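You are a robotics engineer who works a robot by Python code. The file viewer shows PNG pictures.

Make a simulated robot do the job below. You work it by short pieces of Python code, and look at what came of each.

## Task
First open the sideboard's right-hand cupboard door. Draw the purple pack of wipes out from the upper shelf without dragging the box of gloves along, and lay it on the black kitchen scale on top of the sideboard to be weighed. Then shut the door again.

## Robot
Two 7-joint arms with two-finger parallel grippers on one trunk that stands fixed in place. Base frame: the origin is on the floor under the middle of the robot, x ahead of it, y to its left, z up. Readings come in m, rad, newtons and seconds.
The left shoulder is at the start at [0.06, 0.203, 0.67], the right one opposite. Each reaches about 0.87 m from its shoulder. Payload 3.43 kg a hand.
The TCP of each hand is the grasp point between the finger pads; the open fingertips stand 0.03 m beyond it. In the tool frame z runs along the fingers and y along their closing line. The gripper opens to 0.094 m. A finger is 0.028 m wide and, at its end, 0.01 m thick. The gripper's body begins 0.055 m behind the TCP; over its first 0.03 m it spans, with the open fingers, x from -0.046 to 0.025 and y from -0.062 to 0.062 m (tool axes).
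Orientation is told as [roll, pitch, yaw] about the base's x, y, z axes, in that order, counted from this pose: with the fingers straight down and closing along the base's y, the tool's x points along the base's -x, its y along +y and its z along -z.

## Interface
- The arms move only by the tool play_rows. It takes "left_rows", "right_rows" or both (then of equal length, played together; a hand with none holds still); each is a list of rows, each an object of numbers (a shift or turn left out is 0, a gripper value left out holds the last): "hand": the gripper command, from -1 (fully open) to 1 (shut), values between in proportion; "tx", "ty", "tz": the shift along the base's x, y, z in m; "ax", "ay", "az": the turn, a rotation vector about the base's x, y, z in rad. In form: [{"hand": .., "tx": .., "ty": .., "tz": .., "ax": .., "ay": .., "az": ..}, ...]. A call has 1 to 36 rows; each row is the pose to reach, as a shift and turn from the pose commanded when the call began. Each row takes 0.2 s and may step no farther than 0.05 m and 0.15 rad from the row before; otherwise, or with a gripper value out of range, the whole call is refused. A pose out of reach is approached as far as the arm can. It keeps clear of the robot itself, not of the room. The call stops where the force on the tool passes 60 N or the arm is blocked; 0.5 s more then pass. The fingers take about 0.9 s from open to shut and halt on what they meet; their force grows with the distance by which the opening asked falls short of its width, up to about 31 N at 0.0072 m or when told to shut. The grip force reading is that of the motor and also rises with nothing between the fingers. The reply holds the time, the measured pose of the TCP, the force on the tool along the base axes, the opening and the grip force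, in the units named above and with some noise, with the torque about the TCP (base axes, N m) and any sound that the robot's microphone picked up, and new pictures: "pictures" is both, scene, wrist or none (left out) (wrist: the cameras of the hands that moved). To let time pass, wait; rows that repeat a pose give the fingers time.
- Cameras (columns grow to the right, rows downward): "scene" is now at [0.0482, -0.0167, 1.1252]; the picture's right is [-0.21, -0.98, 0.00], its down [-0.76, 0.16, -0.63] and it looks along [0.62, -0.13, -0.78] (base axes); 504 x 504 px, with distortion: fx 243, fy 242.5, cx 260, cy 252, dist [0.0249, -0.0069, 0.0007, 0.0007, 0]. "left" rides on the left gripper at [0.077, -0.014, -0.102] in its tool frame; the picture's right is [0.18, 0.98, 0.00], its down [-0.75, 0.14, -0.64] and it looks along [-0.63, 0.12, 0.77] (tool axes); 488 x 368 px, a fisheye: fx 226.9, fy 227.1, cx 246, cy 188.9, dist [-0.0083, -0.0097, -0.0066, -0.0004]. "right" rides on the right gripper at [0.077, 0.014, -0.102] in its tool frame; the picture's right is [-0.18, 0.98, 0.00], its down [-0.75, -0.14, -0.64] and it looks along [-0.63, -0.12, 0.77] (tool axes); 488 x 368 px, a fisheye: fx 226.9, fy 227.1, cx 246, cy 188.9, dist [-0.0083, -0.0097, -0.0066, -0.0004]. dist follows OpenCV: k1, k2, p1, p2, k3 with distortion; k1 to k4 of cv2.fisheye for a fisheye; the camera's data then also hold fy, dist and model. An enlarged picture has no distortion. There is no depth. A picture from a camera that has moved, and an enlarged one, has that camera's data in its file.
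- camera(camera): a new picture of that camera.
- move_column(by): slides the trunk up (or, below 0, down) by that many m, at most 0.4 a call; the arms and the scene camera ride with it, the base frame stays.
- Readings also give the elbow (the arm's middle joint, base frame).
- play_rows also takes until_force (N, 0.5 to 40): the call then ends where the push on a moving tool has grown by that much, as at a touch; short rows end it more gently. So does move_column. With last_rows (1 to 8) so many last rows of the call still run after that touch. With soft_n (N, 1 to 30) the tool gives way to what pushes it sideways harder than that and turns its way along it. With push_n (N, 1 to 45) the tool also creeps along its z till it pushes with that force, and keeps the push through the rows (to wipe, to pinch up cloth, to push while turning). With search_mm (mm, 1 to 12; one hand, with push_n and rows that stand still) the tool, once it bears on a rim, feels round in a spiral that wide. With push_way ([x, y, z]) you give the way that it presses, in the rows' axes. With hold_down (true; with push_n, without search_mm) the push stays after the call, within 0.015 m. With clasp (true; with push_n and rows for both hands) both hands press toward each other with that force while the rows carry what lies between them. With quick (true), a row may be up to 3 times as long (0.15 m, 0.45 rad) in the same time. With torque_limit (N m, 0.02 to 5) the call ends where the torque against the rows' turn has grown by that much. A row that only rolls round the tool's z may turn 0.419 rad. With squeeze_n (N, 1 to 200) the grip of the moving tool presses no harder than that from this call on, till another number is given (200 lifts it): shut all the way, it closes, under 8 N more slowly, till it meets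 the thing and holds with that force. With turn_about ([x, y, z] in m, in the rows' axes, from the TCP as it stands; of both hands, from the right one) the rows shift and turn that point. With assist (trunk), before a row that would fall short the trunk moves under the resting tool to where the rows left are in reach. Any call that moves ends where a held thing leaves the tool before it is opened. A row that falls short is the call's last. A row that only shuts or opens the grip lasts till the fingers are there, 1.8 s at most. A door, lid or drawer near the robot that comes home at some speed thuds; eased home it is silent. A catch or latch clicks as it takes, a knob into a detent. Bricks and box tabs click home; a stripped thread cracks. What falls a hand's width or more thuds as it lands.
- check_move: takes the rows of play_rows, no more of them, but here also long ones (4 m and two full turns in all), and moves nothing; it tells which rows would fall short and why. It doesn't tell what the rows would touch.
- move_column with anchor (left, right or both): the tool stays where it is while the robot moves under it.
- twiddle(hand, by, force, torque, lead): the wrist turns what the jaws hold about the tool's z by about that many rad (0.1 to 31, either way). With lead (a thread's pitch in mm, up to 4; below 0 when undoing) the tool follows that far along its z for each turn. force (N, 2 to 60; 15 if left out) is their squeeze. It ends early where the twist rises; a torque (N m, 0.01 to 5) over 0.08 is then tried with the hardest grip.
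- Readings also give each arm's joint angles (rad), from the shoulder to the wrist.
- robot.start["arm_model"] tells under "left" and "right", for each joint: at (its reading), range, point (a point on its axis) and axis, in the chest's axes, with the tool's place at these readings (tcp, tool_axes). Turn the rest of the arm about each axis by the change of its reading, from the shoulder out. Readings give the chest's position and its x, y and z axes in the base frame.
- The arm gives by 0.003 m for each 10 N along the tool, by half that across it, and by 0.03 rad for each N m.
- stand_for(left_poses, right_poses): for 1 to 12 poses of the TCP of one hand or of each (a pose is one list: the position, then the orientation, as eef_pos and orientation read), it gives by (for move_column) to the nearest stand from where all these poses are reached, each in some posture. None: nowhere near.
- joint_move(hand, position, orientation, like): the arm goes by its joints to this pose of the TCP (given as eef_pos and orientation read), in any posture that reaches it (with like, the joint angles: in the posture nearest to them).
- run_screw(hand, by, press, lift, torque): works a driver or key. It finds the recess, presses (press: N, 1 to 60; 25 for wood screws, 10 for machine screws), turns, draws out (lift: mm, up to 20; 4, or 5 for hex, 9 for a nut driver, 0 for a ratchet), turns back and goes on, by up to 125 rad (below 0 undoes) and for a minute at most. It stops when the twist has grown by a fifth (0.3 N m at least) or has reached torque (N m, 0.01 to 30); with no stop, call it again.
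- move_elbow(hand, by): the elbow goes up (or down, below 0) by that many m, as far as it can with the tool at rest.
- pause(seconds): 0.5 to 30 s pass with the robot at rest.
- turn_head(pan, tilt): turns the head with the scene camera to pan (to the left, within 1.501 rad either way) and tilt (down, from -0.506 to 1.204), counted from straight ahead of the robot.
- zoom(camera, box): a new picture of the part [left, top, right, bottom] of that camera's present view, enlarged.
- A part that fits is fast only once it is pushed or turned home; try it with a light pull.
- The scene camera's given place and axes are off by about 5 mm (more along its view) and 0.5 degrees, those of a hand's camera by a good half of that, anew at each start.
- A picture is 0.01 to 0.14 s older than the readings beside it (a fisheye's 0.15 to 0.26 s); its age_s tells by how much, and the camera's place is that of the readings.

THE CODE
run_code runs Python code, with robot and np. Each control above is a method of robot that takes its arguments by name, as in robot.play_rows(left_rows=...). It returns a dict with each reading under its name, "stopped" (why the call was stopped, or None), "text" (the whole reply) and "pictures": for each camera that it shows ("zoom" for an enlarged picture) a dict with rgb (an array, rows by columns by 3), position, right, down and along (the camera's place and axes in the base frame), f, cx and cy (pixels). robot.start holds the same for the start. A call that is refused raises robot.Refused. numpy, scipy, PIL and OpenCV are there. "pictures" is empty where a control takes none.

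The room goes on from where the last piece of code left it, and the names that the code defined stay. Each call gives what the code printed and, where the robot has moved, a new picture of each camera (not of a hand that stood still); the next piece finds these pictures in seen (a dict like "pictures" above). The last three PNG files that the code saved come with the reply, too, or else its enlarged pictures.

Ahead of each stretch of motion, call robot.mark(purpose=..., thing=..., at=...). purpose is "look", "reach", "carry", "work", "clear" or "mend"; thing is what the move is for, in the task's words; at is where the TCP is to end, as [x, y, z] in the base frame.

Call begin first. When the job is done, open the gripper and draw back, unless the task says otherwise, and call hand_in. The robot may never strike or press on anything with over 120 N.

Request:
begin()

```text
The code runs in /workdir/runs/start0.
clock: 0.0
left_eef_pos: [0.2986, 0.0927, 0.9595]
left_orientation: [0.0, 0.003, -0.001]
left_ft_force: [0.0, -0.2, 1.0]
left_ft_torque: [0.02, 0.0, -0.02]
left_width: 0.0942
left_grasp_force: 0.1
left_joint angles: [-0.805, 0.054, 0.056, 1.356, -0.251, 1.988, 0.787]
left_elbow: [0.0974, 0.2814, 1.0052]
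right_eef_pos: [0.3365, -0.18, 0.9591]
right_orientation: [0.0, 0.001, -0.001]
right_ft_force: [0.6, 0.3, 1.0]
right_ft_torque: [-0.02, 0.01, 0.0]
right_width: 0.0939
right_grasp_force: 0.1
right_joint angles: [-0.201, 0.003, 0.408, 1.316, -0.318, 2.007, 0.501]
right_elbow: [0.0885, -0.3012, 1.0011]
trunk travel left (down, up): [-0.225, 0.025]
chest position: [0.0006, -0.0001, 0.6696]
chest axes: [[1.0, 0.0, -0.0014], [0.0, 1.0, 0.0002], [0.0014, -0.0002, 1.0]]
head pan, tilt: [-0.213, 0.888]
at 0 s; pictures: scene, right, left
```

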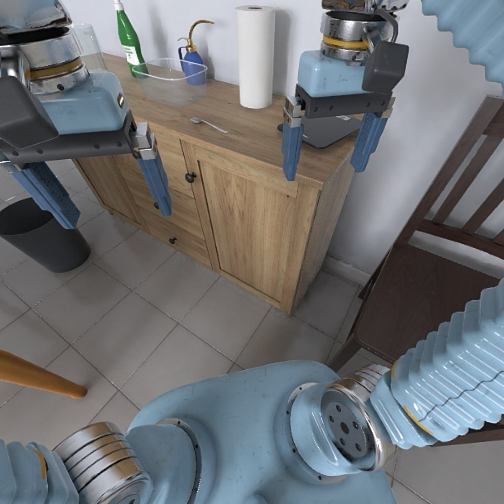

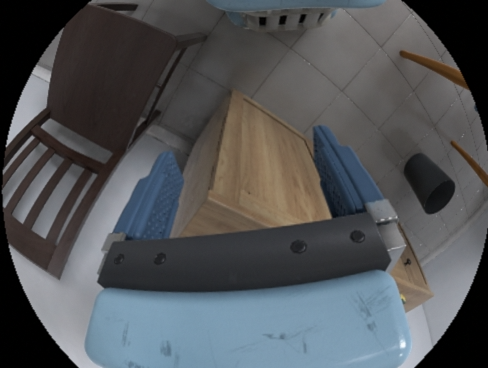

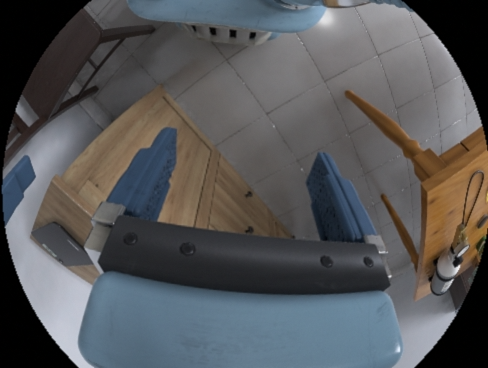

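```python
import json, cv2
from PIL import Image
s=robot.start
print(s.keys())
for k,v in s.items():
    if k not in('pictures','text'): print(k,v)
for k,p in s['pictures'].items():
    print(k,{a:(b if a!='rgb' else b.shape) for a,b in p.items()})
z=robot.zoom(camera='scene',box=[150,60,400,330])
print({a:(b if a!='rgb' else b.shape) for a,b in z['pictures']['zoom'].items()})
Z0=z['pictures']['zoom']
```

```text
dict_keys(['stopped', 'text', 'clock', 'left_eef_pos', 'left_orientation', 'left_ft_force', 'left_ft_torque', 'left_width', 'left_grasp_force', 'left_joint angles', 'left_elbow', 'right_eef_pos', 'right_orientation', 'right_ft_force', 'right_ft_torque', 'right_width', 'right_grasp_force', 'right_joint angles', 'right_elbow', 'trunk travel left (down, up)', 'chest position', 'chest axes', 'head pan, tilt', 'pictures', 'arm_model'])
stopped None
clock 0.0
left_eef_pos [0.2986, 0.0927, 0.9595]
left_orientation [0.0, 0.003, -0.001]
left_ft_force [0.0, -0.2, 1.0]
left_ft_torque [0.02, 0.0, -0.02]
left_width 0.0942
left_grasp_force 0.1
left_joint angles [-0.805, 0.054, 0.056, 1.356, -0.251, 1.988, 0.787]
left_elbow [0.0974, 0.2814, 1.0052]
right_eef_pos [0.3365, -0.18, 0.9591]
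right_orientation [0.0, 0.001, -0.001]
right_ft_force [0.6, 0.3, 1.0]
right_ft_torque [-0.02, 0.01, 0.0]
right_width 0.0939
right_grasp_force 0.1
right_joint angles [-0.201, 0.003, 0.408, 1.316, -0.318, 2.007, 0.501]
right_elbow [0.0885, -0.3012, 1.0011]
trunk travel left (down, up) [-0.225, 0.025]
chest position [0.0006, -0.0001, 0.6696]
chest axes [[1.0, 0.0, -0.0014], [0.0, 1.0, 0.0002], [0.0014, -0.0002, 1.0]]
head pan, tilt [-0.213, 0.888]
arm_model {'left': {'at': [-0.8046, 0.05463, 0.05515, 1.35595, -0.25098, 1.9888, 0.78749], 'range': [[-2.25147, 2.25147], [-1.46608, 2.05949], [-2.56563, 2.56563], [0.03491, 2.56563], [-2.86234, 2.86234], [-2.00713, 2.00713], [-3.00197, 3.00197]], 'point': [[0.0593, 0.1474, -0.1509], [0.0591, 0.203, 0.0011], [0.0629, 0.2344, 0.0991], [0.0954, 0.2812, 0.3353], [0.157, 0.2321, 0.4089], [0.2957, 0.0927, 0.4966], [0.2959, 0.0926, 0.4266]], 'axis': [[-0.0013, 0.3431, 0.9393], [0.7209, 0.6513, -0.2369], [-0.0366, -0.3056, -0.9515], [0.7579, 0.6121, -0.2257], [-0.6442, 0.6475, -0.4072], [0.7086, 0.7056, 0.0011], [-0.0017, 0.0002, 1.0]], 'slides': [False, False, False, False, False, False, False], 'tcp': [0.2961, 0.0926, 0.2916], 'tool_axes': [[-1.0, 0.0, -0.0017], [0.0, 1.0, -0.0002], [0.0017, -0.0002, -1.0]]}, 'right': {'at': [-0.20141, 0.00401, 0.40788, 1.3158, -0.31748, 2.00765, 0.50126], 'range': [[-2.25147, 2.25147], [-1.46608, 2.05949], [-2.56563, 2.56563], [0.03491, 2.56563], [-2.86234, 2.86234], [-2.00713, 2.00713], [-3.00197, 3.00197]], 'point': [[0.0593, -0.1472, -0.1509], [0.0591, -0.2027, 0.0012], [0.0594, -0.2379, 0.0979], [0.0899, -0.3003, 0.3308], [0.163, -0.2733, 0.4052], [0.334, -0.1795, 0.4967], [0.3341, -0.1795, 0.4267]], 'axis': [[0.0013, 0.3427, -0.9395], [-0.2006, 0.9204, 0.3355], [0.0027, -0.3419, 0.9397], [-0.5727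, 0.7698, 0.2818], [0.7939, 0.4353, 0.4245], [-0.4804, 0.877, -0.0009], [0.0018, 0.0, -1.0]], 'slides': [False, False, False, False, False, False, False], 'tcp': [0.3344, -0.1795, 0.2917], 'tool_axes': [[-1.0, 0.0001, -0.0018], [0.0001, 1.0, 0.0], [0.0018, 0.0, -1.0]]}}
scene {'position': array([ 0.0482, -0.0167,  1.1252]), 'right': array([-2.105e-01, -9.776e-01,  1.000e-04]), 'down': array([-0.7595,  0.1635, -0.6296]), 'along': array([ 0.6155, -0.1326, -0.7769]), 'f': 243.0, 'cx': 260.0, 'cy': 252.0, 'fy': 242.5, 'dist': array([ 0.0249, -0.0069,  0.0007,  0.0007,  0.    ]), 'model': 'radial', 'age_s': 0.036, 'rgb': (504, 504, 3)}
right {'position': array([ 0.2602, -0.1642,  1.0607]), 'right': array([ 0.1831,  0.9831, -0.    ]), 'down': array([ 0.7541, -0.1404,  0.6416]), 'along': array([ 0.6307, -0.1175, -0.767 ]), 'f': 226.9, 'cx': 246.0, 'cy': 188.9, 'fy': 227.1, 'dist': array([-0.0083, -0.0097, -0.0066, -0.0004]), 'model': 'fisheye', 'age_s': 0.203, 'rgb': (368, 488, 3)}
left {'position': array([0.222 , 0.0763, 1.0601]), 'right': array([-1.837e-01,  9.830e-01,  6.000e-04]), 'down': array([0.7546, 0.1407, 0.6409]), 'along': array([ 0.6299,  0.1182, -0.7676]), 'f': 226.9, 'cx': 246.0, 'cy': 188.9, 'fy': 227.1, 'dist': array([-0.0083, -0.0097, -0.0066, -0.0004]), 'model': 'fisheye', 'age_s': 0.22, 'rgb': (368, 488, 3)}
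{'position': array([ 0.0482, -0.0167,  1.1252]), 'right': array([-2.105e-01, -9.776e-01,  1.000e-04]), 'down': array([-0.7595,  0.1635, -0.6296]), 'along': array([ 0.6155, -0.1326, -0.7769]), 'f': 456.7, 'cx': 224.5, 'cy': 357.5, 'age_s': 0.036, 'rgb': (504, 504, 3)}
at 0 s; pictures: 002_zoom.png
```

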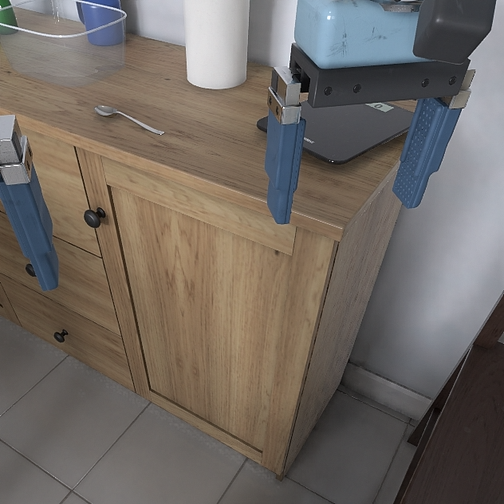

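```python
from scipy.spatial.transform import Rotation as Rot
from scipy.optimize import least_squares
np.set_printoptions(precision=4,suppress=True)
def Kmat(p): return np.array([[p['f'],0,p['cx']],[0,p.get('fy',p['f']),p['cy']],[0,0,1.]])
def Rcam(p):
    R=np.array([p['right'],p['down'],p['along']],float).T
    u,_,vt=np.linalg.svd(R); return u@vt
def ray(p,u,v):
    pt=np.array([[[u,v]]],float)
    m=p.get('model')
    if m=='fisheye': n=cv2.fisheye.undistortPoints(pt,Kmat(p),np.array(p['dist'],float))[0,0]
    elif m=='radial': n=cv2.undistortPoints(pt,Kmat(p),np.array(p['dist'],float))[0,0]
    else: n=np.array([(u-p['cx'])/p['f'],(v-p['cy'])/p.get('fy',p['f'])])
    d=Rcam(p)@np.array([n[0],n[1],1.]); return np.array(p['position'],float),d/np.linalg.norm(d)
def proj(p,X):
    c=Rcam(p).T@(np.array(X,float)-p['position'])
    m=p.get('model')
    if m=='fisheye':
        r=np.hypot(c[0],c[1]); th=np.arctan2(r,c[2]); k=p['dist']
        td=th*(1+k[0]*th**2+k[1]*th**4+k[2]*th**6+k[3]*th**8)
        return np.array([p['cx']+p['f']*td*c[0]/r,p['cy']+p['fy']*td*c[1]/r])
    if m=='radial':
        return cv2.projectPoints(c[None],np.zeros(3),np.zeros(3),Kmat(p),np.array(p['dist'],float))[0][0,0]
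    return np.array([p['cx']+p['f']*c[0]/c[2],p['cy']+p.get('fy',p['f'])*c[1]/c[2]])
def onz(p,u,v,z):
    o,d=ray(p,u,v); return o+d*(z-o[2])/d[2]
def onplane(p,u,v,P,n):
    o,d=ray(p,u,v); return o+d*(np.dot(np.array(P)-o,n)/np.dot(d,n))
def tri(*obs):
    A=np.zeros((3,3));b=np.zeros(3);rs=[]
    for p,u,v in obs:
        o,d=ray(p,u,v);M=np.eye(3)-np.outer(d,d);A+=M;b+=M@o;rs.append((o,M))
    X=np.linalg.solve(A,b); return X,[round(float(np.linalg.norm(M@(X-o))),4) for o,M in rs]
def show(p,name,box=None,sc=2,pts=(),grid=50,gam=1.0):
    im=p['rgb']; h,w=im.shape[:2]
    if gam!=1.0: im=(255*(im/255.)**gam).astype(np.uint8)
    if box is None: box=[0,0,w,h]
    l,t,r,b=box
    im=cv2.resize(np.ascontiguousarray(im[t:b,l:r]),None,fx=sc,fy=sc,interpolation=cv2.INTER_CUBIC)
    if grid:
        for x in range((l//grid+1)*grid,r,grid):
            X=int((x-l+.5)*sc); cv2.line(im,(X,0),(X,8),(255,255,0),1); cv2.putText(im,str(x),(X-12,20),0,0.4,(255,255,0),1)
            for y in range((t//grid+1)*grid,b,grid): cv2.drawMarker(im,(X,int((y-t+.5)*sc)),(255,255,0),cv2.MARKER_CROSS,5,1)
        for y in range((t//grid+1)*grid,b,grid):
            Y=int((y-t+.5)*sc); cv2.line(im,(0,Y),(8,Y),(255,255,0),1); cv2.putText(im,str(y),(10,Y+4),0,0.4,(255,255,0),1)
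    for X in pts:
        u,v=proj(p,X) if len(X)==3 else X
        cv2.circle(im,(int((u-l+.5)*sc),int((v-t+.5)*sc)),3,(255,0,0),1)
    Image.fromarray(im).save(name)
S0=s['pictures']['scene'];R0=s['pictures']['right'];L0=s['pictures']['left']
show(Z0,'a.png');show(R0,'b.png');show(L0,'c.png')
```

```text
at 0 s; pictures: a.png, b.png, c.png
```

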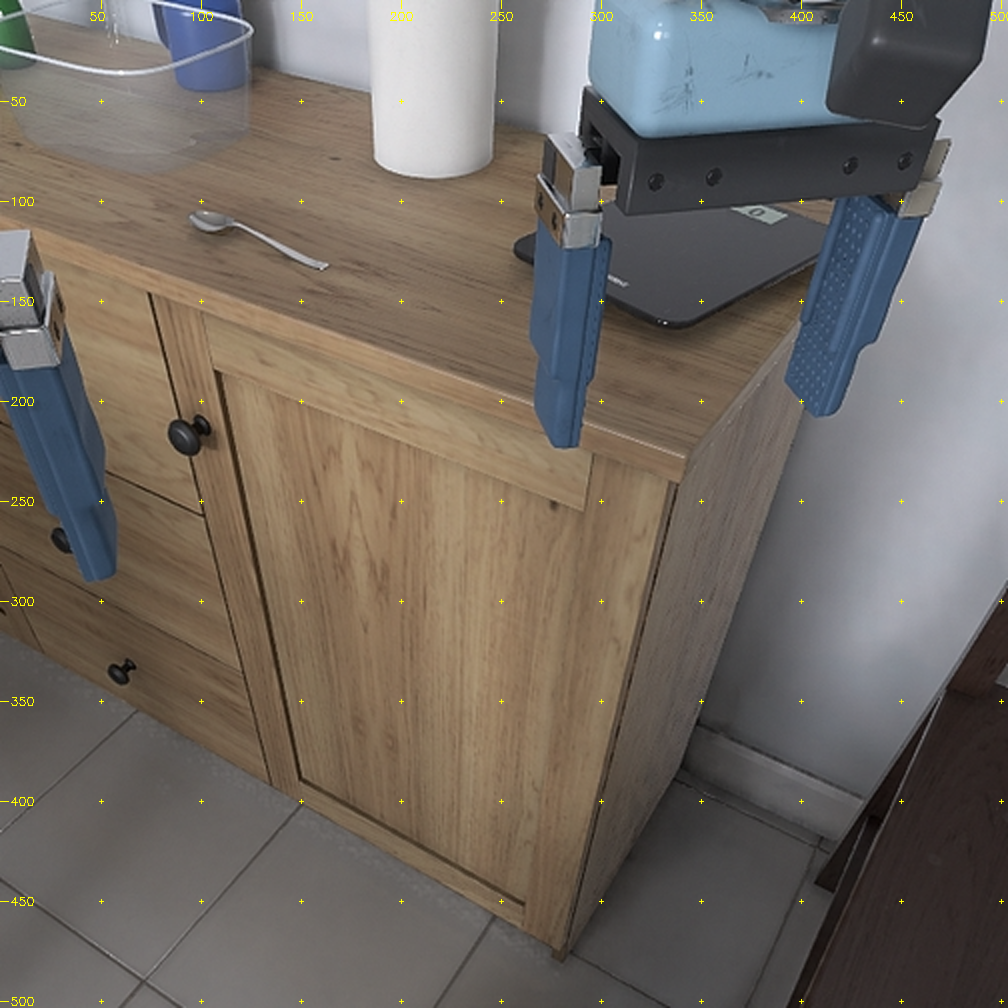

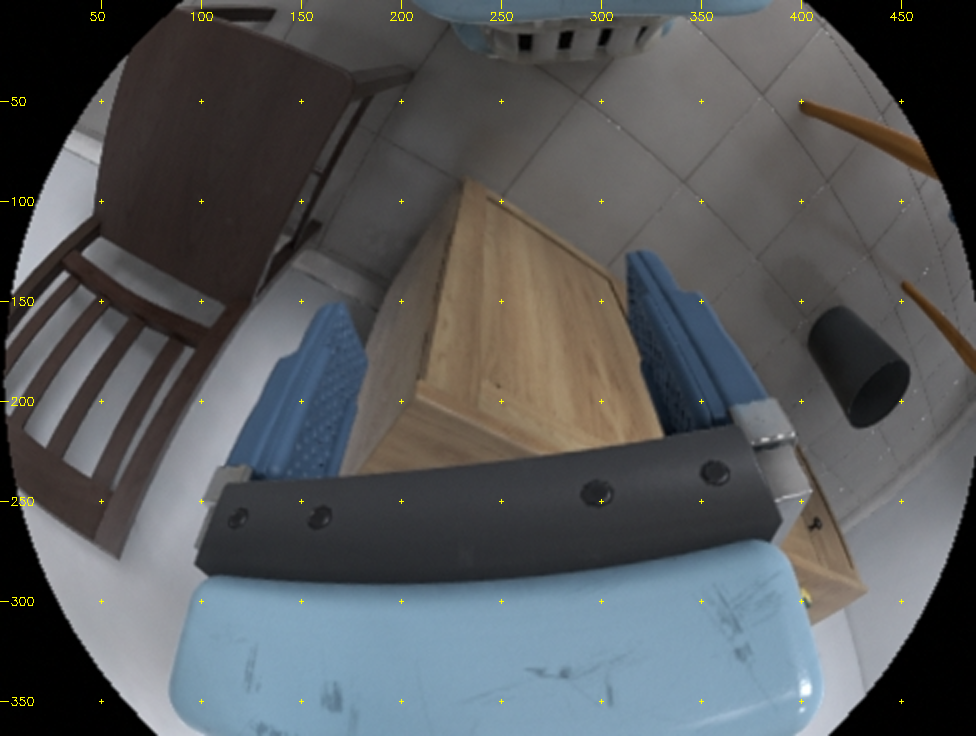

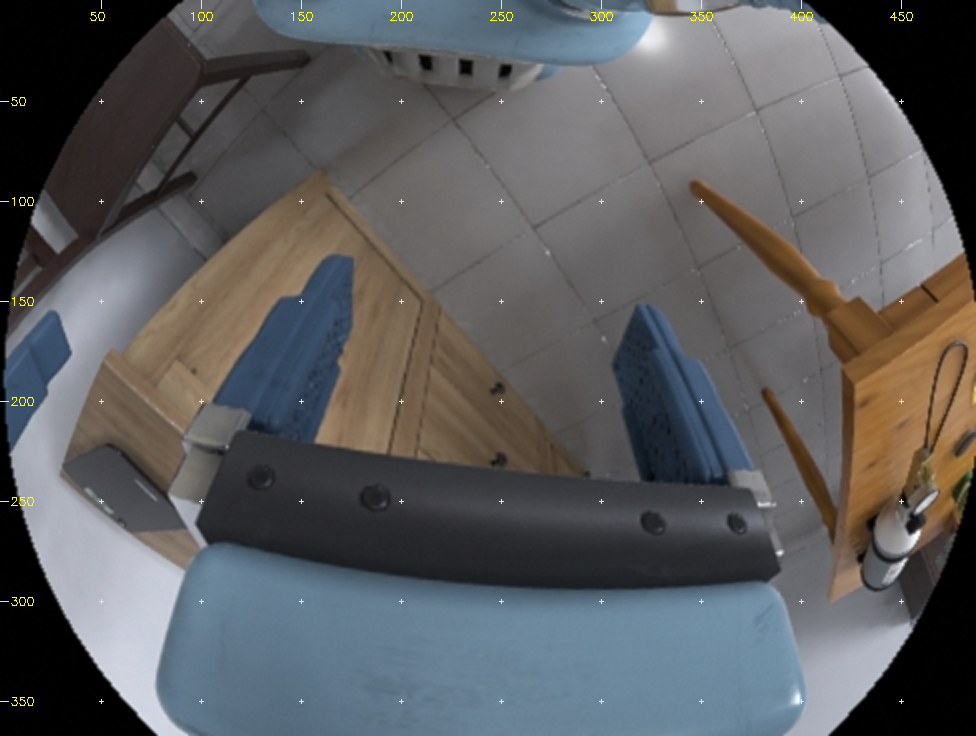

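```python
print('top corner',tri((Z0,342.5,228.5),(R0,208.5,198),(L0,52,177)))
print('foot',tri((Z0,282,480),(R0,233,89),(L0,161,84)), onz(Z0,282,480,0),onz(R0,233,89,0),onz(L0,161,84,0))
print('panel corner BR',tri((Z0,261.5,461),(R0,243,96.5),(L0,164,95.5)))
print('panel corner TR',tri((Z0,292,255),(R0,237,196),(L0,84,179)))
print('knot',tri((Z0,276,253),(R0,249,192),(L0,96,185.5)))
print('lower knob',tri((Z0,59,336),(L0,250,193.5)))
print('scale corner',tri((Z0,337,163),(L0,55,222)))
for z in (0.76,0.78,0.8):
    a=onz(Z0,342.5,228.5,z);b=onz(Z0,10,103,z);c=onz(Z0,398,162,z);print(z,a,b,c,np.degrees(np.arctan2(*(b-a)[[1,0]])),np.degrees(np.arctan2(*(c-a)[[1,0]])))
show(S0,'a.png')
```

```text
top corner (array([ 0.481 , -0.2628,  0.7952]), [0.0069, 0.0051, 0.0034])
foot (array([ 0.5159, -0.2763, -0.0003]), [0.0108, 0.0055, 0.0089]) [ 0.5066 -0.2687 -0.    ] [ 0.5212 -0.2749  0.    ] [ 0.5189 -0.2853  0.    ]
panel corner BR (array([ 0.5421, -0.2281,  0.0828]), [0.0157, 0.0027, 0.0131])
panel corner TR (array([ 0.5379, -0.23  ,  0.7246]), [0.0147, 0.0113, 0.0075])
knot (array([ 0.5563, -0.2095,  0.7114]), [0.009, 0.0037, 0.006])
lower knob (array([0.897 , 0.2272, 0.2598]), [0.0065, 0.0065])
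scale corner (array([ 0.5777, -0.2807,  0.8264]), [0.0043, 0.0043])
0.76 [ 0.5211 -0.2797  0.76  ] [1.0232 0.1851 0.76  ] [ 0.6677 -0.4299  0.76  ] 42.784666102367524 -45.68116215481095
0.78 [ 0.4952 -0.2653  0.78  ] [0.9698 0.174  0.78  ] [ 0.6338 -0.4072  0.78  ] 42.784666102367524 -45.68116215481095
0.8 [ 0.4693 -0.2509  0.8   ] [0.9164 0.163  0.8   ] [ 0.5999 -0.3846  0.8   ] 42.78466610236752 -45.68116215481094
at 0 s; pictures: a.png
```

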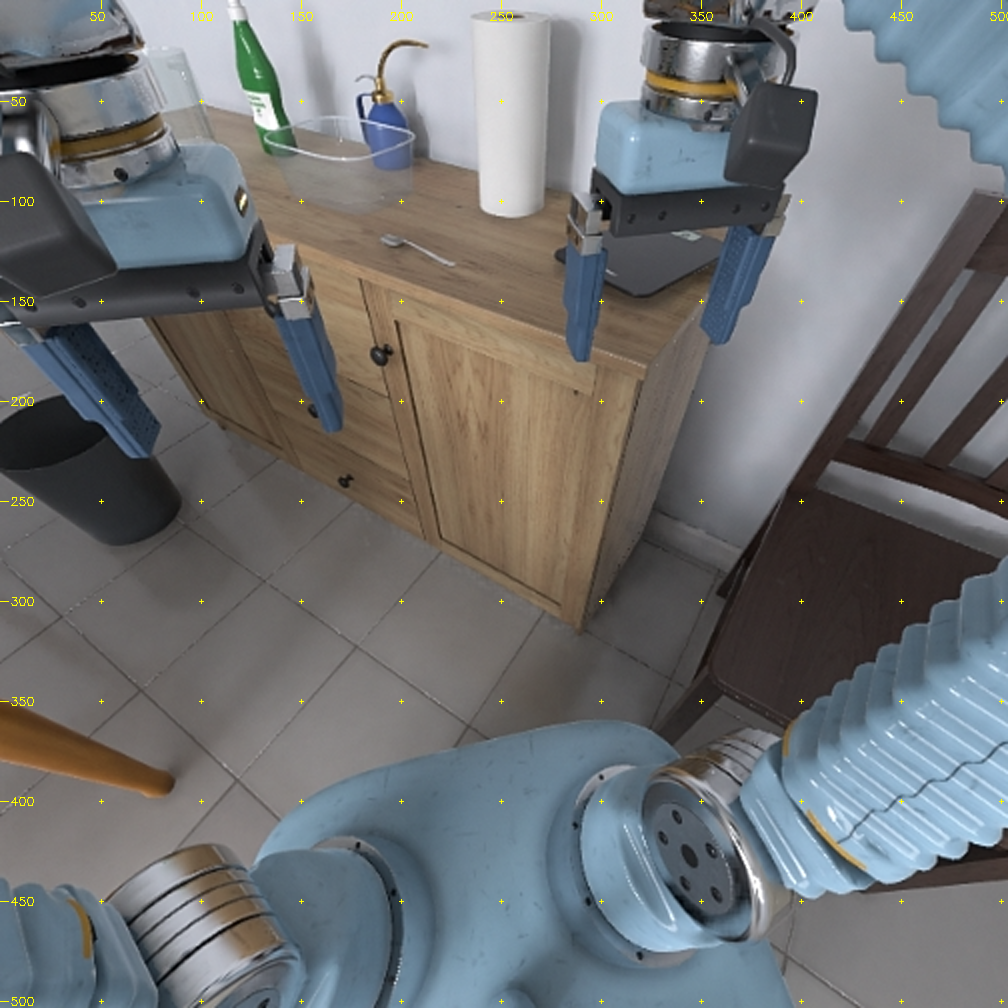

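```python
def zoom(cam,box): return robot.zoom(camera=cam,box=box)['pictures']['zoom']
Zk=zoom('scene',[150,125,240,215]); ZL=zoom('left',[20,150,140,270]); ZR=zoom('right',[180,130,290,240])
show(Zk,'a.png');show(ZL,'b.png');show(ZR,'c.png')
```

```text
at 0 s; pictures: a.png, b.png, c.png
```

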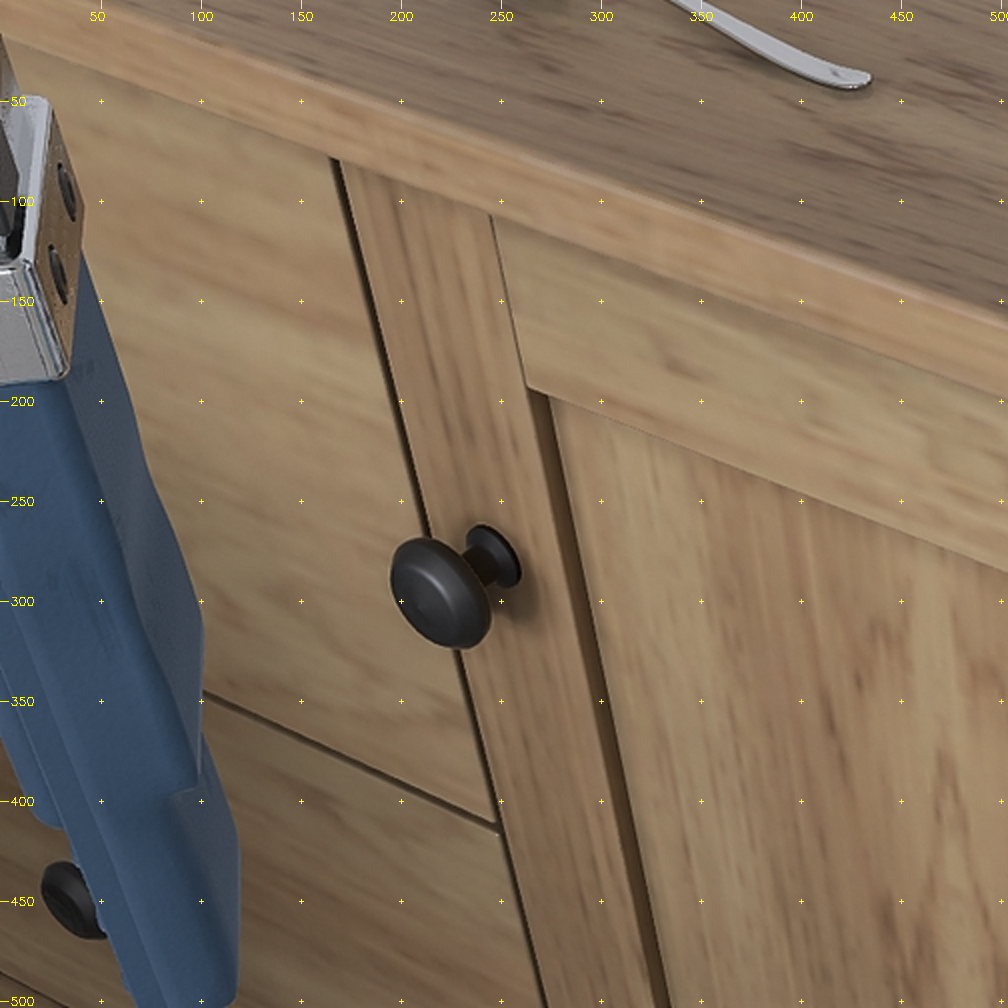

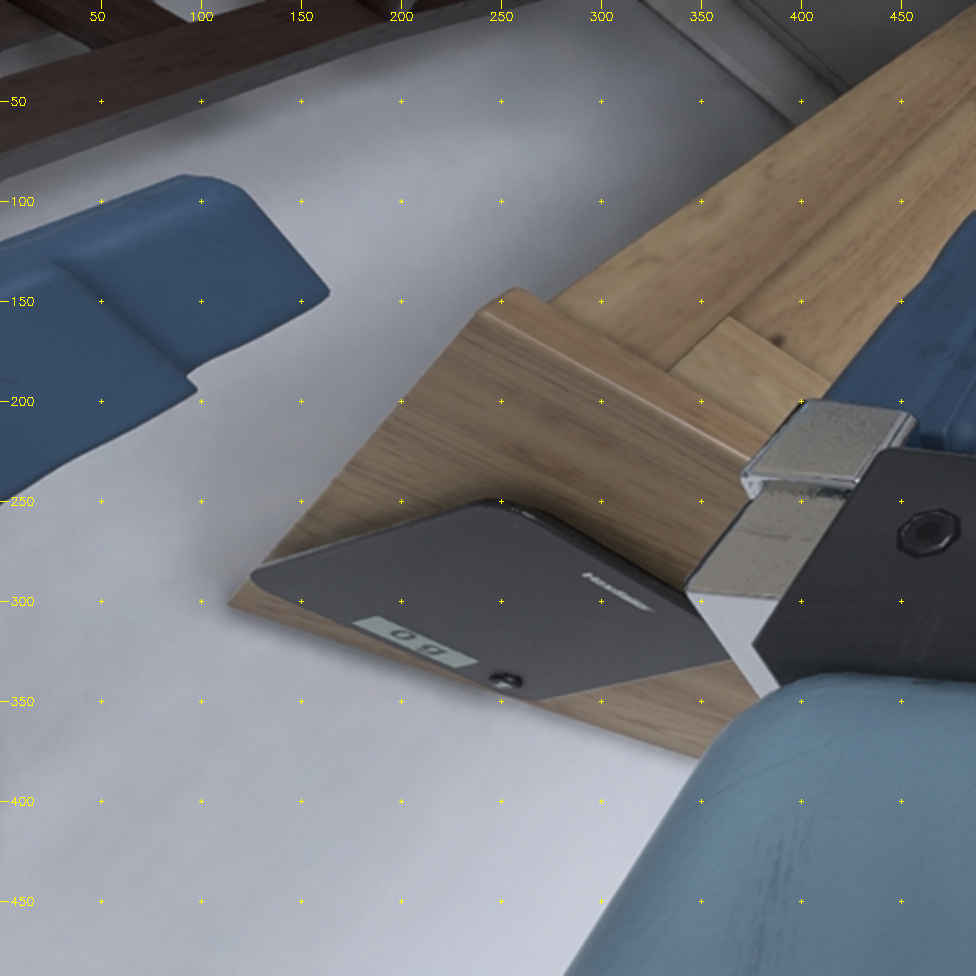

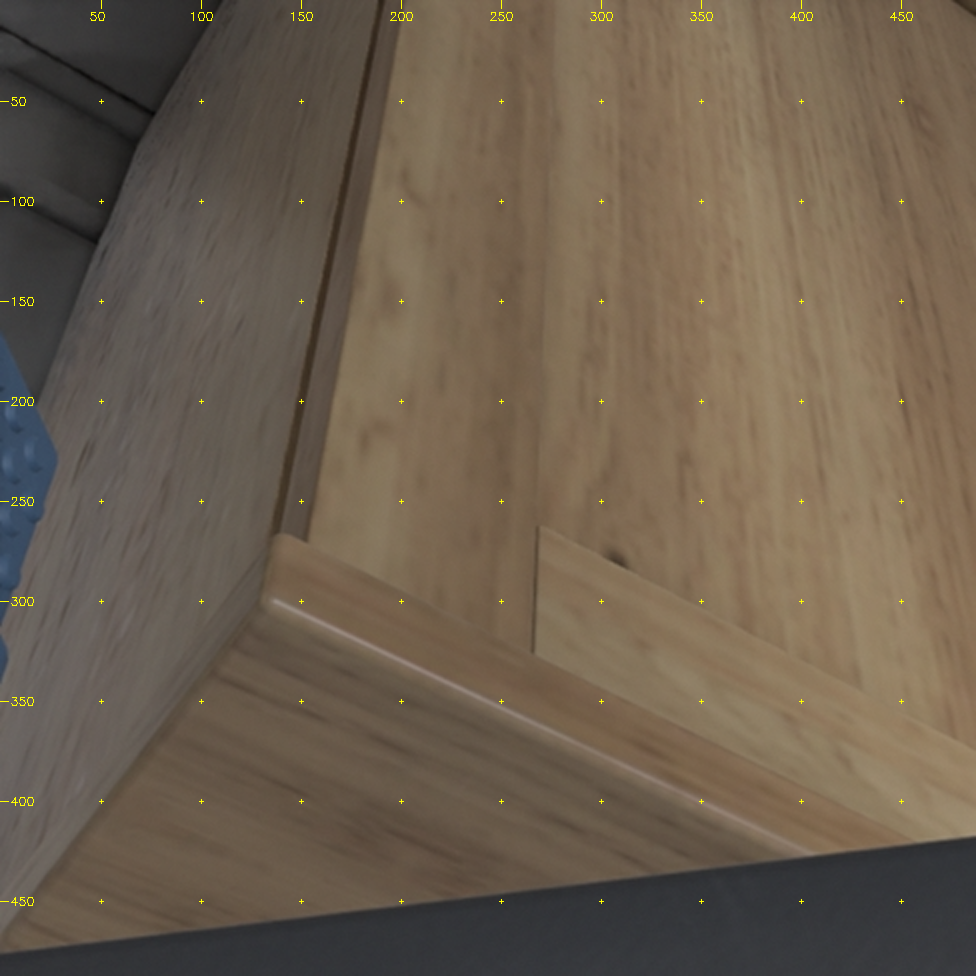

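```python
Zc=zoom('scene',[265,105,375,215]); ZL2=zoom('left',[140,70,300,240]); Zb=zoom('scene',[160,190,310,330])
show(Zc,'a.png');show(ZL2,'b.png');show(Zb,'c.png')
```

```text
at 0 s; pictures: a.png, b.png, c.png
```

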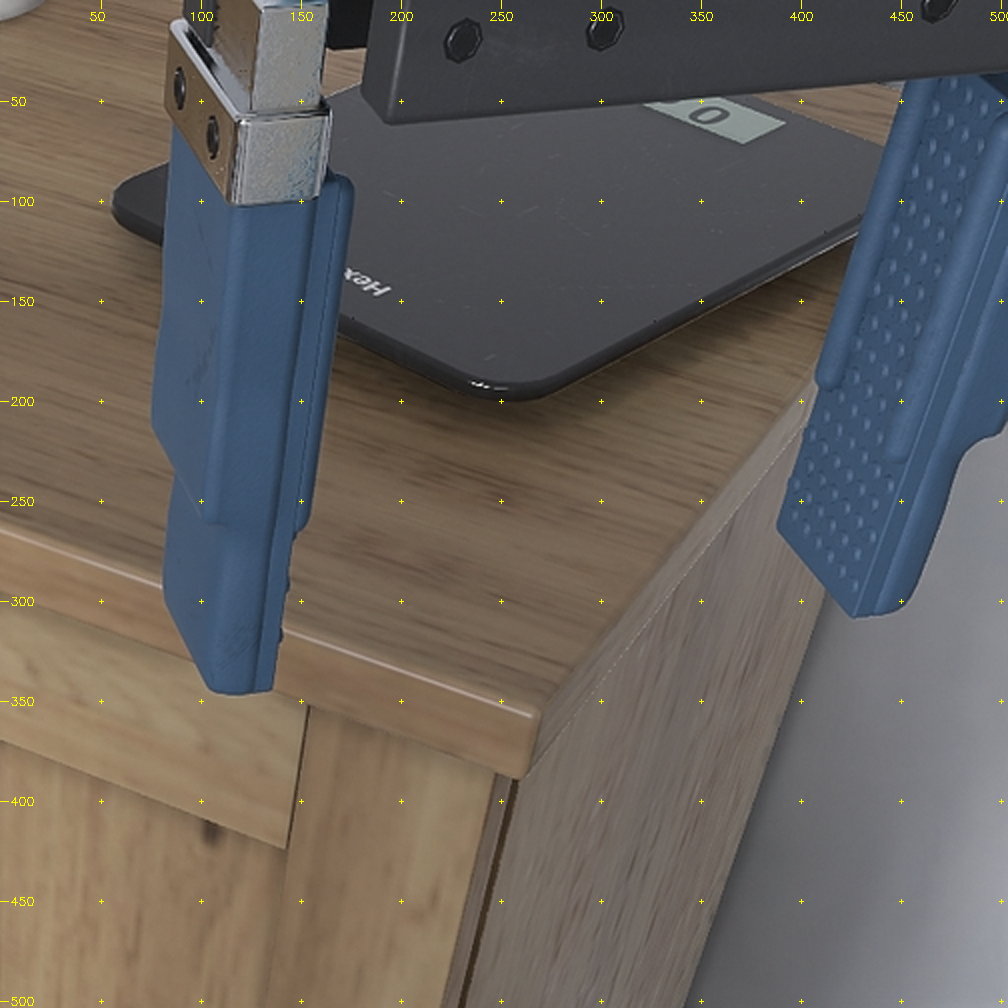

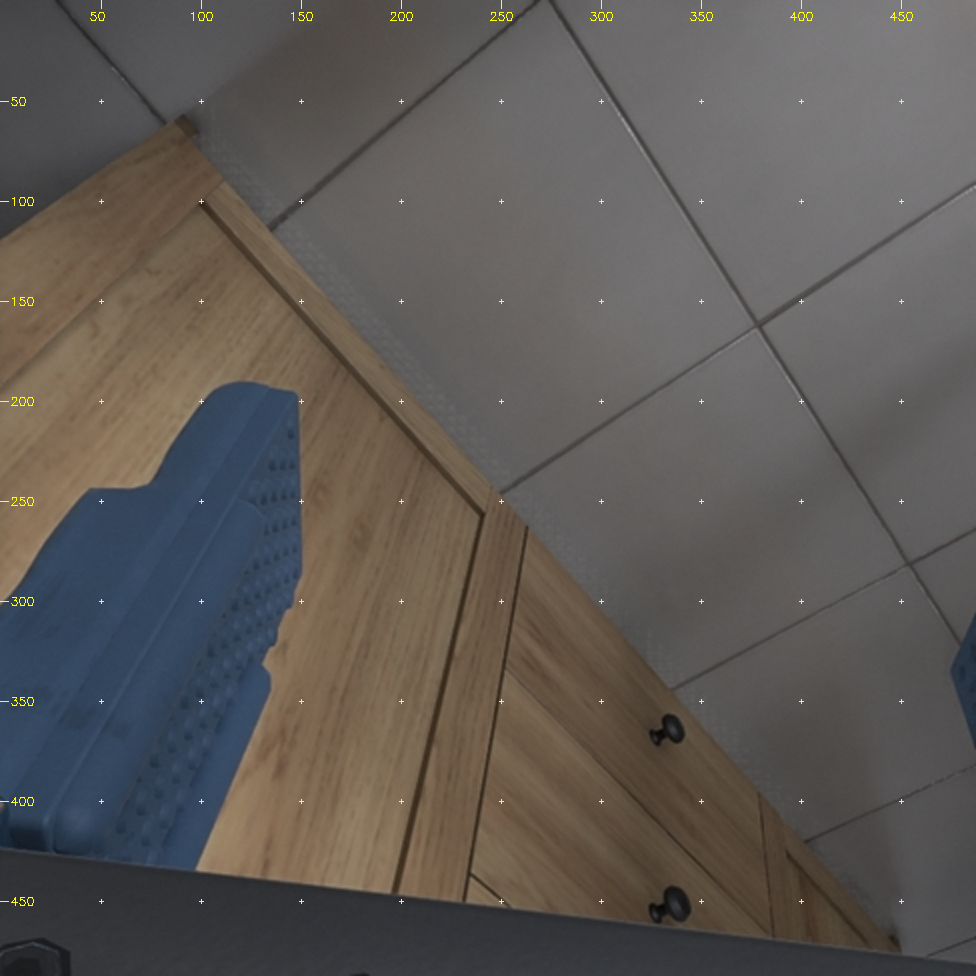

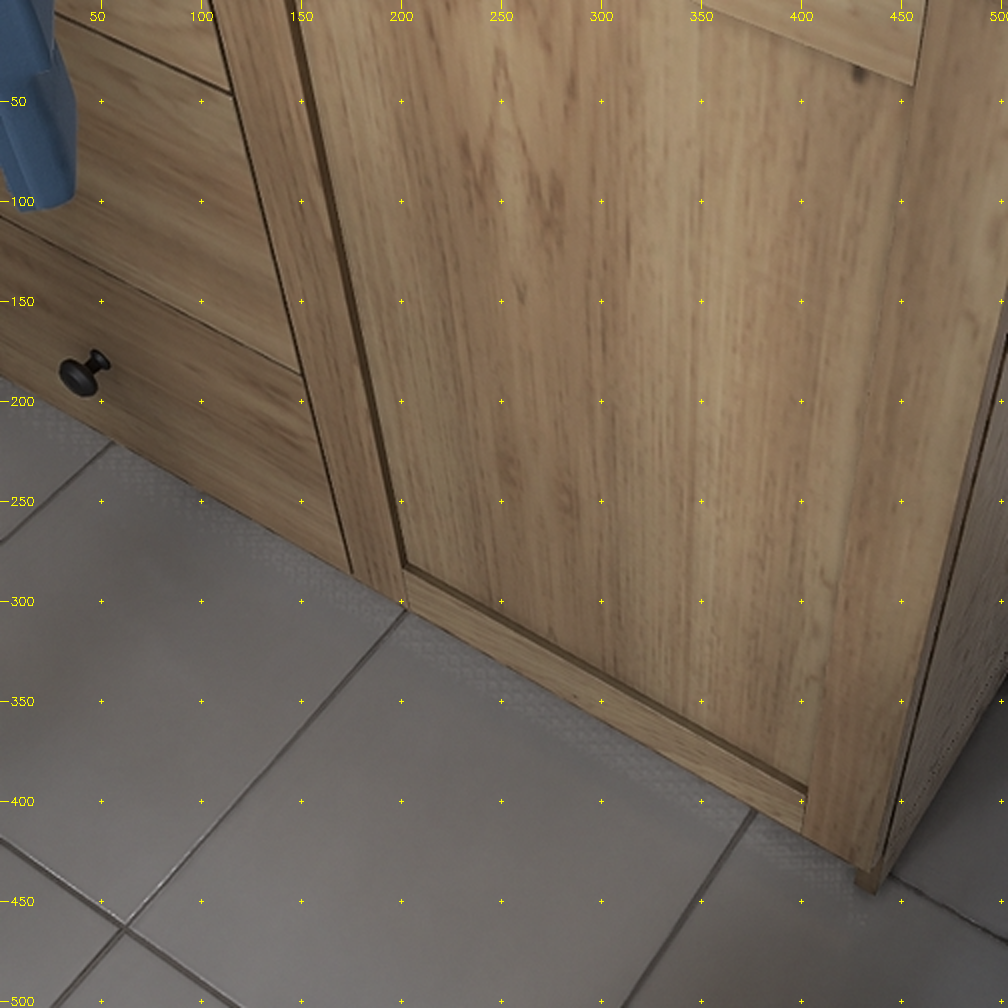

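```python
OBS={'topc':[(Zc,267,357),(ZR,134,299),(ZL,240,154)],
'railc':[(Zc,143,424),(ZR,269.5,262),(ZL,364,157.5)],
'knot':[(Zc,105,415),(ZR,307.5,278.5),(ZL,388.5,169.5)],
'panBR':[(Zb,403,393),(ZL2,99.5,102)],
'panBL':[(Zb,202.5,280),(ZL2,239,257.5)],
'doorBL':[(Zb,175.5,286),(ZL2,263,262.5)],
'dr1':[(Zb,150.5,188),(ZL2,252,333)],
'dr2':[(Zb,116,47.5),(ZL2,234.5,436)],
'lknob':[(Zb,39,188),(ZL2,335,363.5)],
'tile':[(Zb,62,463.5),(ZL2,378.5,162)],
'disp':[(Zc,372,71),(ZL,185,307.5)],
'disp2':[(Zc,393,61),(ZL,175.5,313)],
'H':[(Zc,190,145),(ZL,293,287)],
}
for k,o in OBS.items(): print(k,*tri(*o))
print(onz(Zb,62,463.5,0),onz(ZL2,378.5,162,0))
for p,a,b in((Zb,(62,463.5),(0,418.5)),(Zb,(62,463.5),(202,305)),(ZL2,(276,2),(454,282)),(ZL2,(378.5,162),(251,245))):
    A=onz(p,*a,0);B=onz(p,*b,0);print(np.degrees(np.arctan2(*(B-A)[[1,0]])),np.linalg.norm(B-A))
```

```text
topc [ 0.4819 -0.263   0.796 ] [0.0073, 0.0038, 0.0037]
railc [ 0.5375 -0.2254  0.7182] [0.0076, 0.0031, 0.0046]
knot [ 0.56   -0.2106  0.709 ] [0.0076, 0.0032, 0.0048]
panBR [ 0.5244 -0.2134  0.1645] [0.0083, 0.0083]
panBL [0.7484 0.0207 0.1787] [0.0087, 0.0087]
doorBL [0.7827 0.0636 0.1274] [0.0081, 0.0081]
dr1 [0.7912 0.0641 0.3376] [0.008, 0.008]
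dr2 [0.7782 0.0621 0.5738] [0.0063, 0.0063]
lknob [0.9079 0.2293 0.2485] [0.0086, 0.0086]
tile [0.5922 0.2565 0.0122] [0.0086, 0.0086]
disp [ 0.7015 -0.4041  0.8297] [0.005, 0.005]
disp2 [ 0.723  -0.4294  0.8258] [0.0061, 0.0061]
H [ 0.6367 -0.2653  0.8283] [0.0046, 0.0046]
[0.593  0.2665 0.    ] [0.6016 0.2516 0.    ]
44.73517646361315 0.12740015924293613
-44.67299716321805 0.32103254460857594
45.10063553909698 0.6572450228987206
-44.94301892221113 0.3206227917101301
at 0 s; pictures: none, as the robot has not moved
```

```python
for p in (S0,Z0,Zk,Zc,Zb): p['cam']='scene'; p['Rb']=Rcam(S0)
for p in (L0,ZL,ZL2): p['cam']='left'; p['Rb']=Rcam(L0)
for p in (R0,ZR): p['cam']='right'; p['Rb']=Rcam(R0)
CAL={c:np.zeros(6) for c in('scene','left','right')}
def corr(p,cal=None):
    cal=cal or CAL; e=cal[p['cam']]; Rb=p['Rb']
    dR=Rot.from_rotvec(Rb@e[:3]).as_matrix(); q=dict(p)
    q['position']=p['position']+Rb@e[3:]
    for k in('right','down','along'): q[k]=dR@p[k]
    return q
def zoom(cam,box):
    full=robot.camera(camera=cam)['pictures'][cam]
    p=robot.zoom(camera=cam,box=box)['pictures']['zoom']; p['cam']=cam; p['Rb']=Rcam(full); return p
def cam(c):
    p=robot.camera(camera=c)['pictures'][c]; p['cam']=c; p['Rb']=Rcam(p); return p
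front=['railc','panBR','panBL','doorBL','dr1','dr2']
OBS['panBR']=[(Zb,403,398),(ZL2,101.5,100)]
OBS['panBL']=[(Zb,200.5,284),(ZL2,241.5,256.5)]
def fit(OBS,extra=None):
    keys=list(OBS)
    x0=np.concatenate([np.zeros(18),[np.pi/4,-0.52]]+[tri(*OBS[k])[0] for k in keys])
    def res(x):
        cal={c:x[6*i:6*i+6] for i,c in enumerate(('scene','left','right'))}
        r=[]
        for c,sg in(('scene',1),('left',.6),('right',.6)):
            r+=list(cal[c][:3]/(0.007*sg))+list(cal[c][3:]/(np.array([.004,.004,.007])*sg))
        th,b=x[18:20]; n=np.array([-np.sin(th),np.cos(th),0]); t=np.array([np.cos(th),np.sin(th),0])
        r.append((th-np.pi/4)/0.01)
        P={k:x[20+3*i:23+3*i] for i,k in enumerate(keys)}
        for k in keys:
            for p,u,v in OBS[k]:
                r+=list((proj(corr(p,cal),P[k])-[u,v])/p['f']/0.0015)
        for k in front: r.append((P[k]@n-b)/0.001)
        r.append(P['tile'][2]/0.001)
        r+=[(P['railc']-P['panBR'])@t/.001,(P['doorBL']-P['dr1'])@t/.001,(P['dr2']-P['dr1'])@t/.001,(P['panBR']-P['panBL'])[2]/.002,(P['disp']-P['H'])[2]/.001,(P['disp']-P['disp2'])[2]/.001]
        if extra: r+=extra(P,t,n,b)
        return np.array(r)
    so=least_squares(res,x0); x=so.x
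    return {c:x[6*i:6*i+6] for i,c in enumerate(('scene','left','right'))},x[18],x[19],{k:x[20+3*i:23+3*i] for i,k in enumerate(keys)},so.cost
CAL,th,bF,P,cost=fit(OBS)
print(CAL,np.degrees(th),bF,cost)
T=np.array([np.cos(th),np.sin(th),0]);N=np.array([-np.sin(th),np.cos(th),0]);UP=np.array([0,0,1.])
def ab(X): return np.array([np.dot(X,T),np.dot(X,N),X[2]])
def W(a,b,z): return a*T+b*N+z*UP
for k in P: print(k,P[k],ab(P[k]))
def onb(p,u,v,b): return ab(onplane(corr(p),u,v,W(0,b,0),N))
def onzz(p,u,v,z): return ab(onz(corr(p),u,v,z))
kb=onb(Zk,246,277,bF);print('knob base',kb,W(*kb))
for d in(.015,.02,.025,.03): print(d,onb(Zk,219.5,296,bF+d))
print('door L edge',onb(Zk,168,80,bF),'door R edge',onb(Zc,248,387,bF),onb(ZR,153,269,bF), onb(Zb,435,433,bF))
print('knob diam',58/Zk['f']*np.dot(W(*kb)-Zk['position'],Zk['along']),44/Zk['f']*np.dot(W(*kb)-Zk['position'],Zk['along']))
```

```text
{'scene': array([ 0.006 ,  0.0076, -0.0029,  0.0028, -0.0018, -0.0017]), 'left': array([0.0024, 0.002 , 0.0007, 0.0005, 0.0003, 0.0011]), 'right': array([-0.0014,  0.0007,  0.0015,  0.0004, -0.0008, -0.    ])} 45.18629429247408 -0.5423029263136802 7.648300751135872
topc [ 0.4839 -0.2661  0.7957] [ 0.1523 -0.5308  0.7957]
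railc [ 0.5385 -0.2275  0.7192] [ 0.2182 -0.5423  0.7192]
knot [ 0.5612 -0.2129  0.7096] [ 0.2445 -0.5482  0.7096]
panBR [ 0.5385 -0.2275  0.1227] [ 0.2182 -0.5424  0.1227]
panBL [0.7831 0.0186 0.1229] [ 0.5651 -0.5424  0.1229]
doorBL [0.8241 0.0599 0.0687] [ 0.6233 -0.5423  0.0687]
dr1 [0.824  0.0603 0.3024] [ 0.6235 -0.5421  0.3024]
dr2 [0.8241 0.06   0.5388] [ 0.6234 -0.5424  0.5388]
lknob [0.9482 0.2338 0.2067] [ 0.8342 -0.5079  0.2067]
tile [ 0.5992  0.2534 -0.    ] [ 0.6021 -0.2465 -0.    ]
disp [ 0.7358 -0.4342  0.8167] [ 0.2106 -0.828   0.8167]
disp2 [ 0.7527 -0.4551  0.8161] [ 0.2076 -0.8547  0.8161]
H [ 0.6637 -0.2844  0.8168] [ 0.266  -0.6713  0.8168]
knob base [ 0.5957 -0.5423  0.6543] [0.8045 0.0404 0.6543]
0.015 [ 0.6057 -0.5273  0.6459]
0.02 [ 0.5996 -0.5223  0.6509]
0.025 [ 0.5935 -0.5173  0.6559]
0.03 [ 0.5873 -0.5123  0.6609]
door L edge [ 0.6221 -0.5423  0.7674] door R edge [ 0.1619 -0.5423  0.767 ] [ 0.1623 -0.5423  0.7613] [ 0.163  -0.5423  0.076 ]
knob diam 0.03499535320418108 0.0265481989824822
at 0 s; pictures: none, as the robot has not moved
```

```python
ZL3=zoom('left',[110,0,350,110]);ZR3=zoom('right',[190,0,400,90])
show(ZL3,'a.png');show(ZR3,'b.png')
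for l,r in zip([(195,29),(213,31),(233,33),(252,35)],[(262,20),(282,20),(302,19),(322,16)]): print(tri((corr(L0),*l),(corr(R0),*r)))
AM=s['arm_model']
def fk(h,q,cz=0.6696):
    m=AM[h]; R=np.eye(3); p=np.zeros(3); pts=[];ax=[]
    for i in range(7):
        a=np.array(m['axis'][i]);a/=np.linalg.norm(a);c=np.array(m['point'][i])
        pts.append(R@c+p);ax.append(R@a)
        Ri=Rot.from_rotvec(a*(q[i]-m['at'][i])).as_matrix()
        p=p+R@(c-Ri@c);R=R@Ri
    off=np.array([0.002,0,cz])
    return R@np.array(m['tcp'])+p+off,R@np.array(m['tool_axes']).T,np.array(pts)+off,np.array(ax)
print(fk('left',s['left_joint angles'])[:3])
R_DOWN=np.diag([-1.,1,-1])
def rpy2R(o): return Rot.from_euler('xyz',o).as_matrix()@R_DOWN
def R2rpy(R): return Rot.from_matrix(R@R_DOWN.T).as_euler('xyz')
```

```text
(array([ 0.2286, -0.1   ,  0.2189]), [0.0032, 0.0032])
(array([ 0.2338, -0.0335,  0.2277]), [0.0004, 0.0004])
(array([0.2336, 0.0362, 0.2308]), [0.002, 0.002])
(array([0.2272, 0.0998, 0.2657]), [0.0002, 0.0002])
(array([0.2979, 0.0924, 0.9614]), array([[-1.    ,  0.0015,  0.0031],
       [ 0.0015,  1.    , -0.0012],
       [-0.0031, -0.0012, -1.    ]]), array([[0.0613, 0.1474, 0.5187],
       [0.0611, 0.203 , 0.6707],
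       [0.0649, 0.2344, 0.7687],
       [0.0972, 0.2813, 1.0049],
       [0.1587, 0.2322, 1.0786],
       [0.2972, 0.0927, 1.1664],
       [0.2975, 0.0925, 1.0964]]))
at 0 s; pictures: a.png, b.png
```

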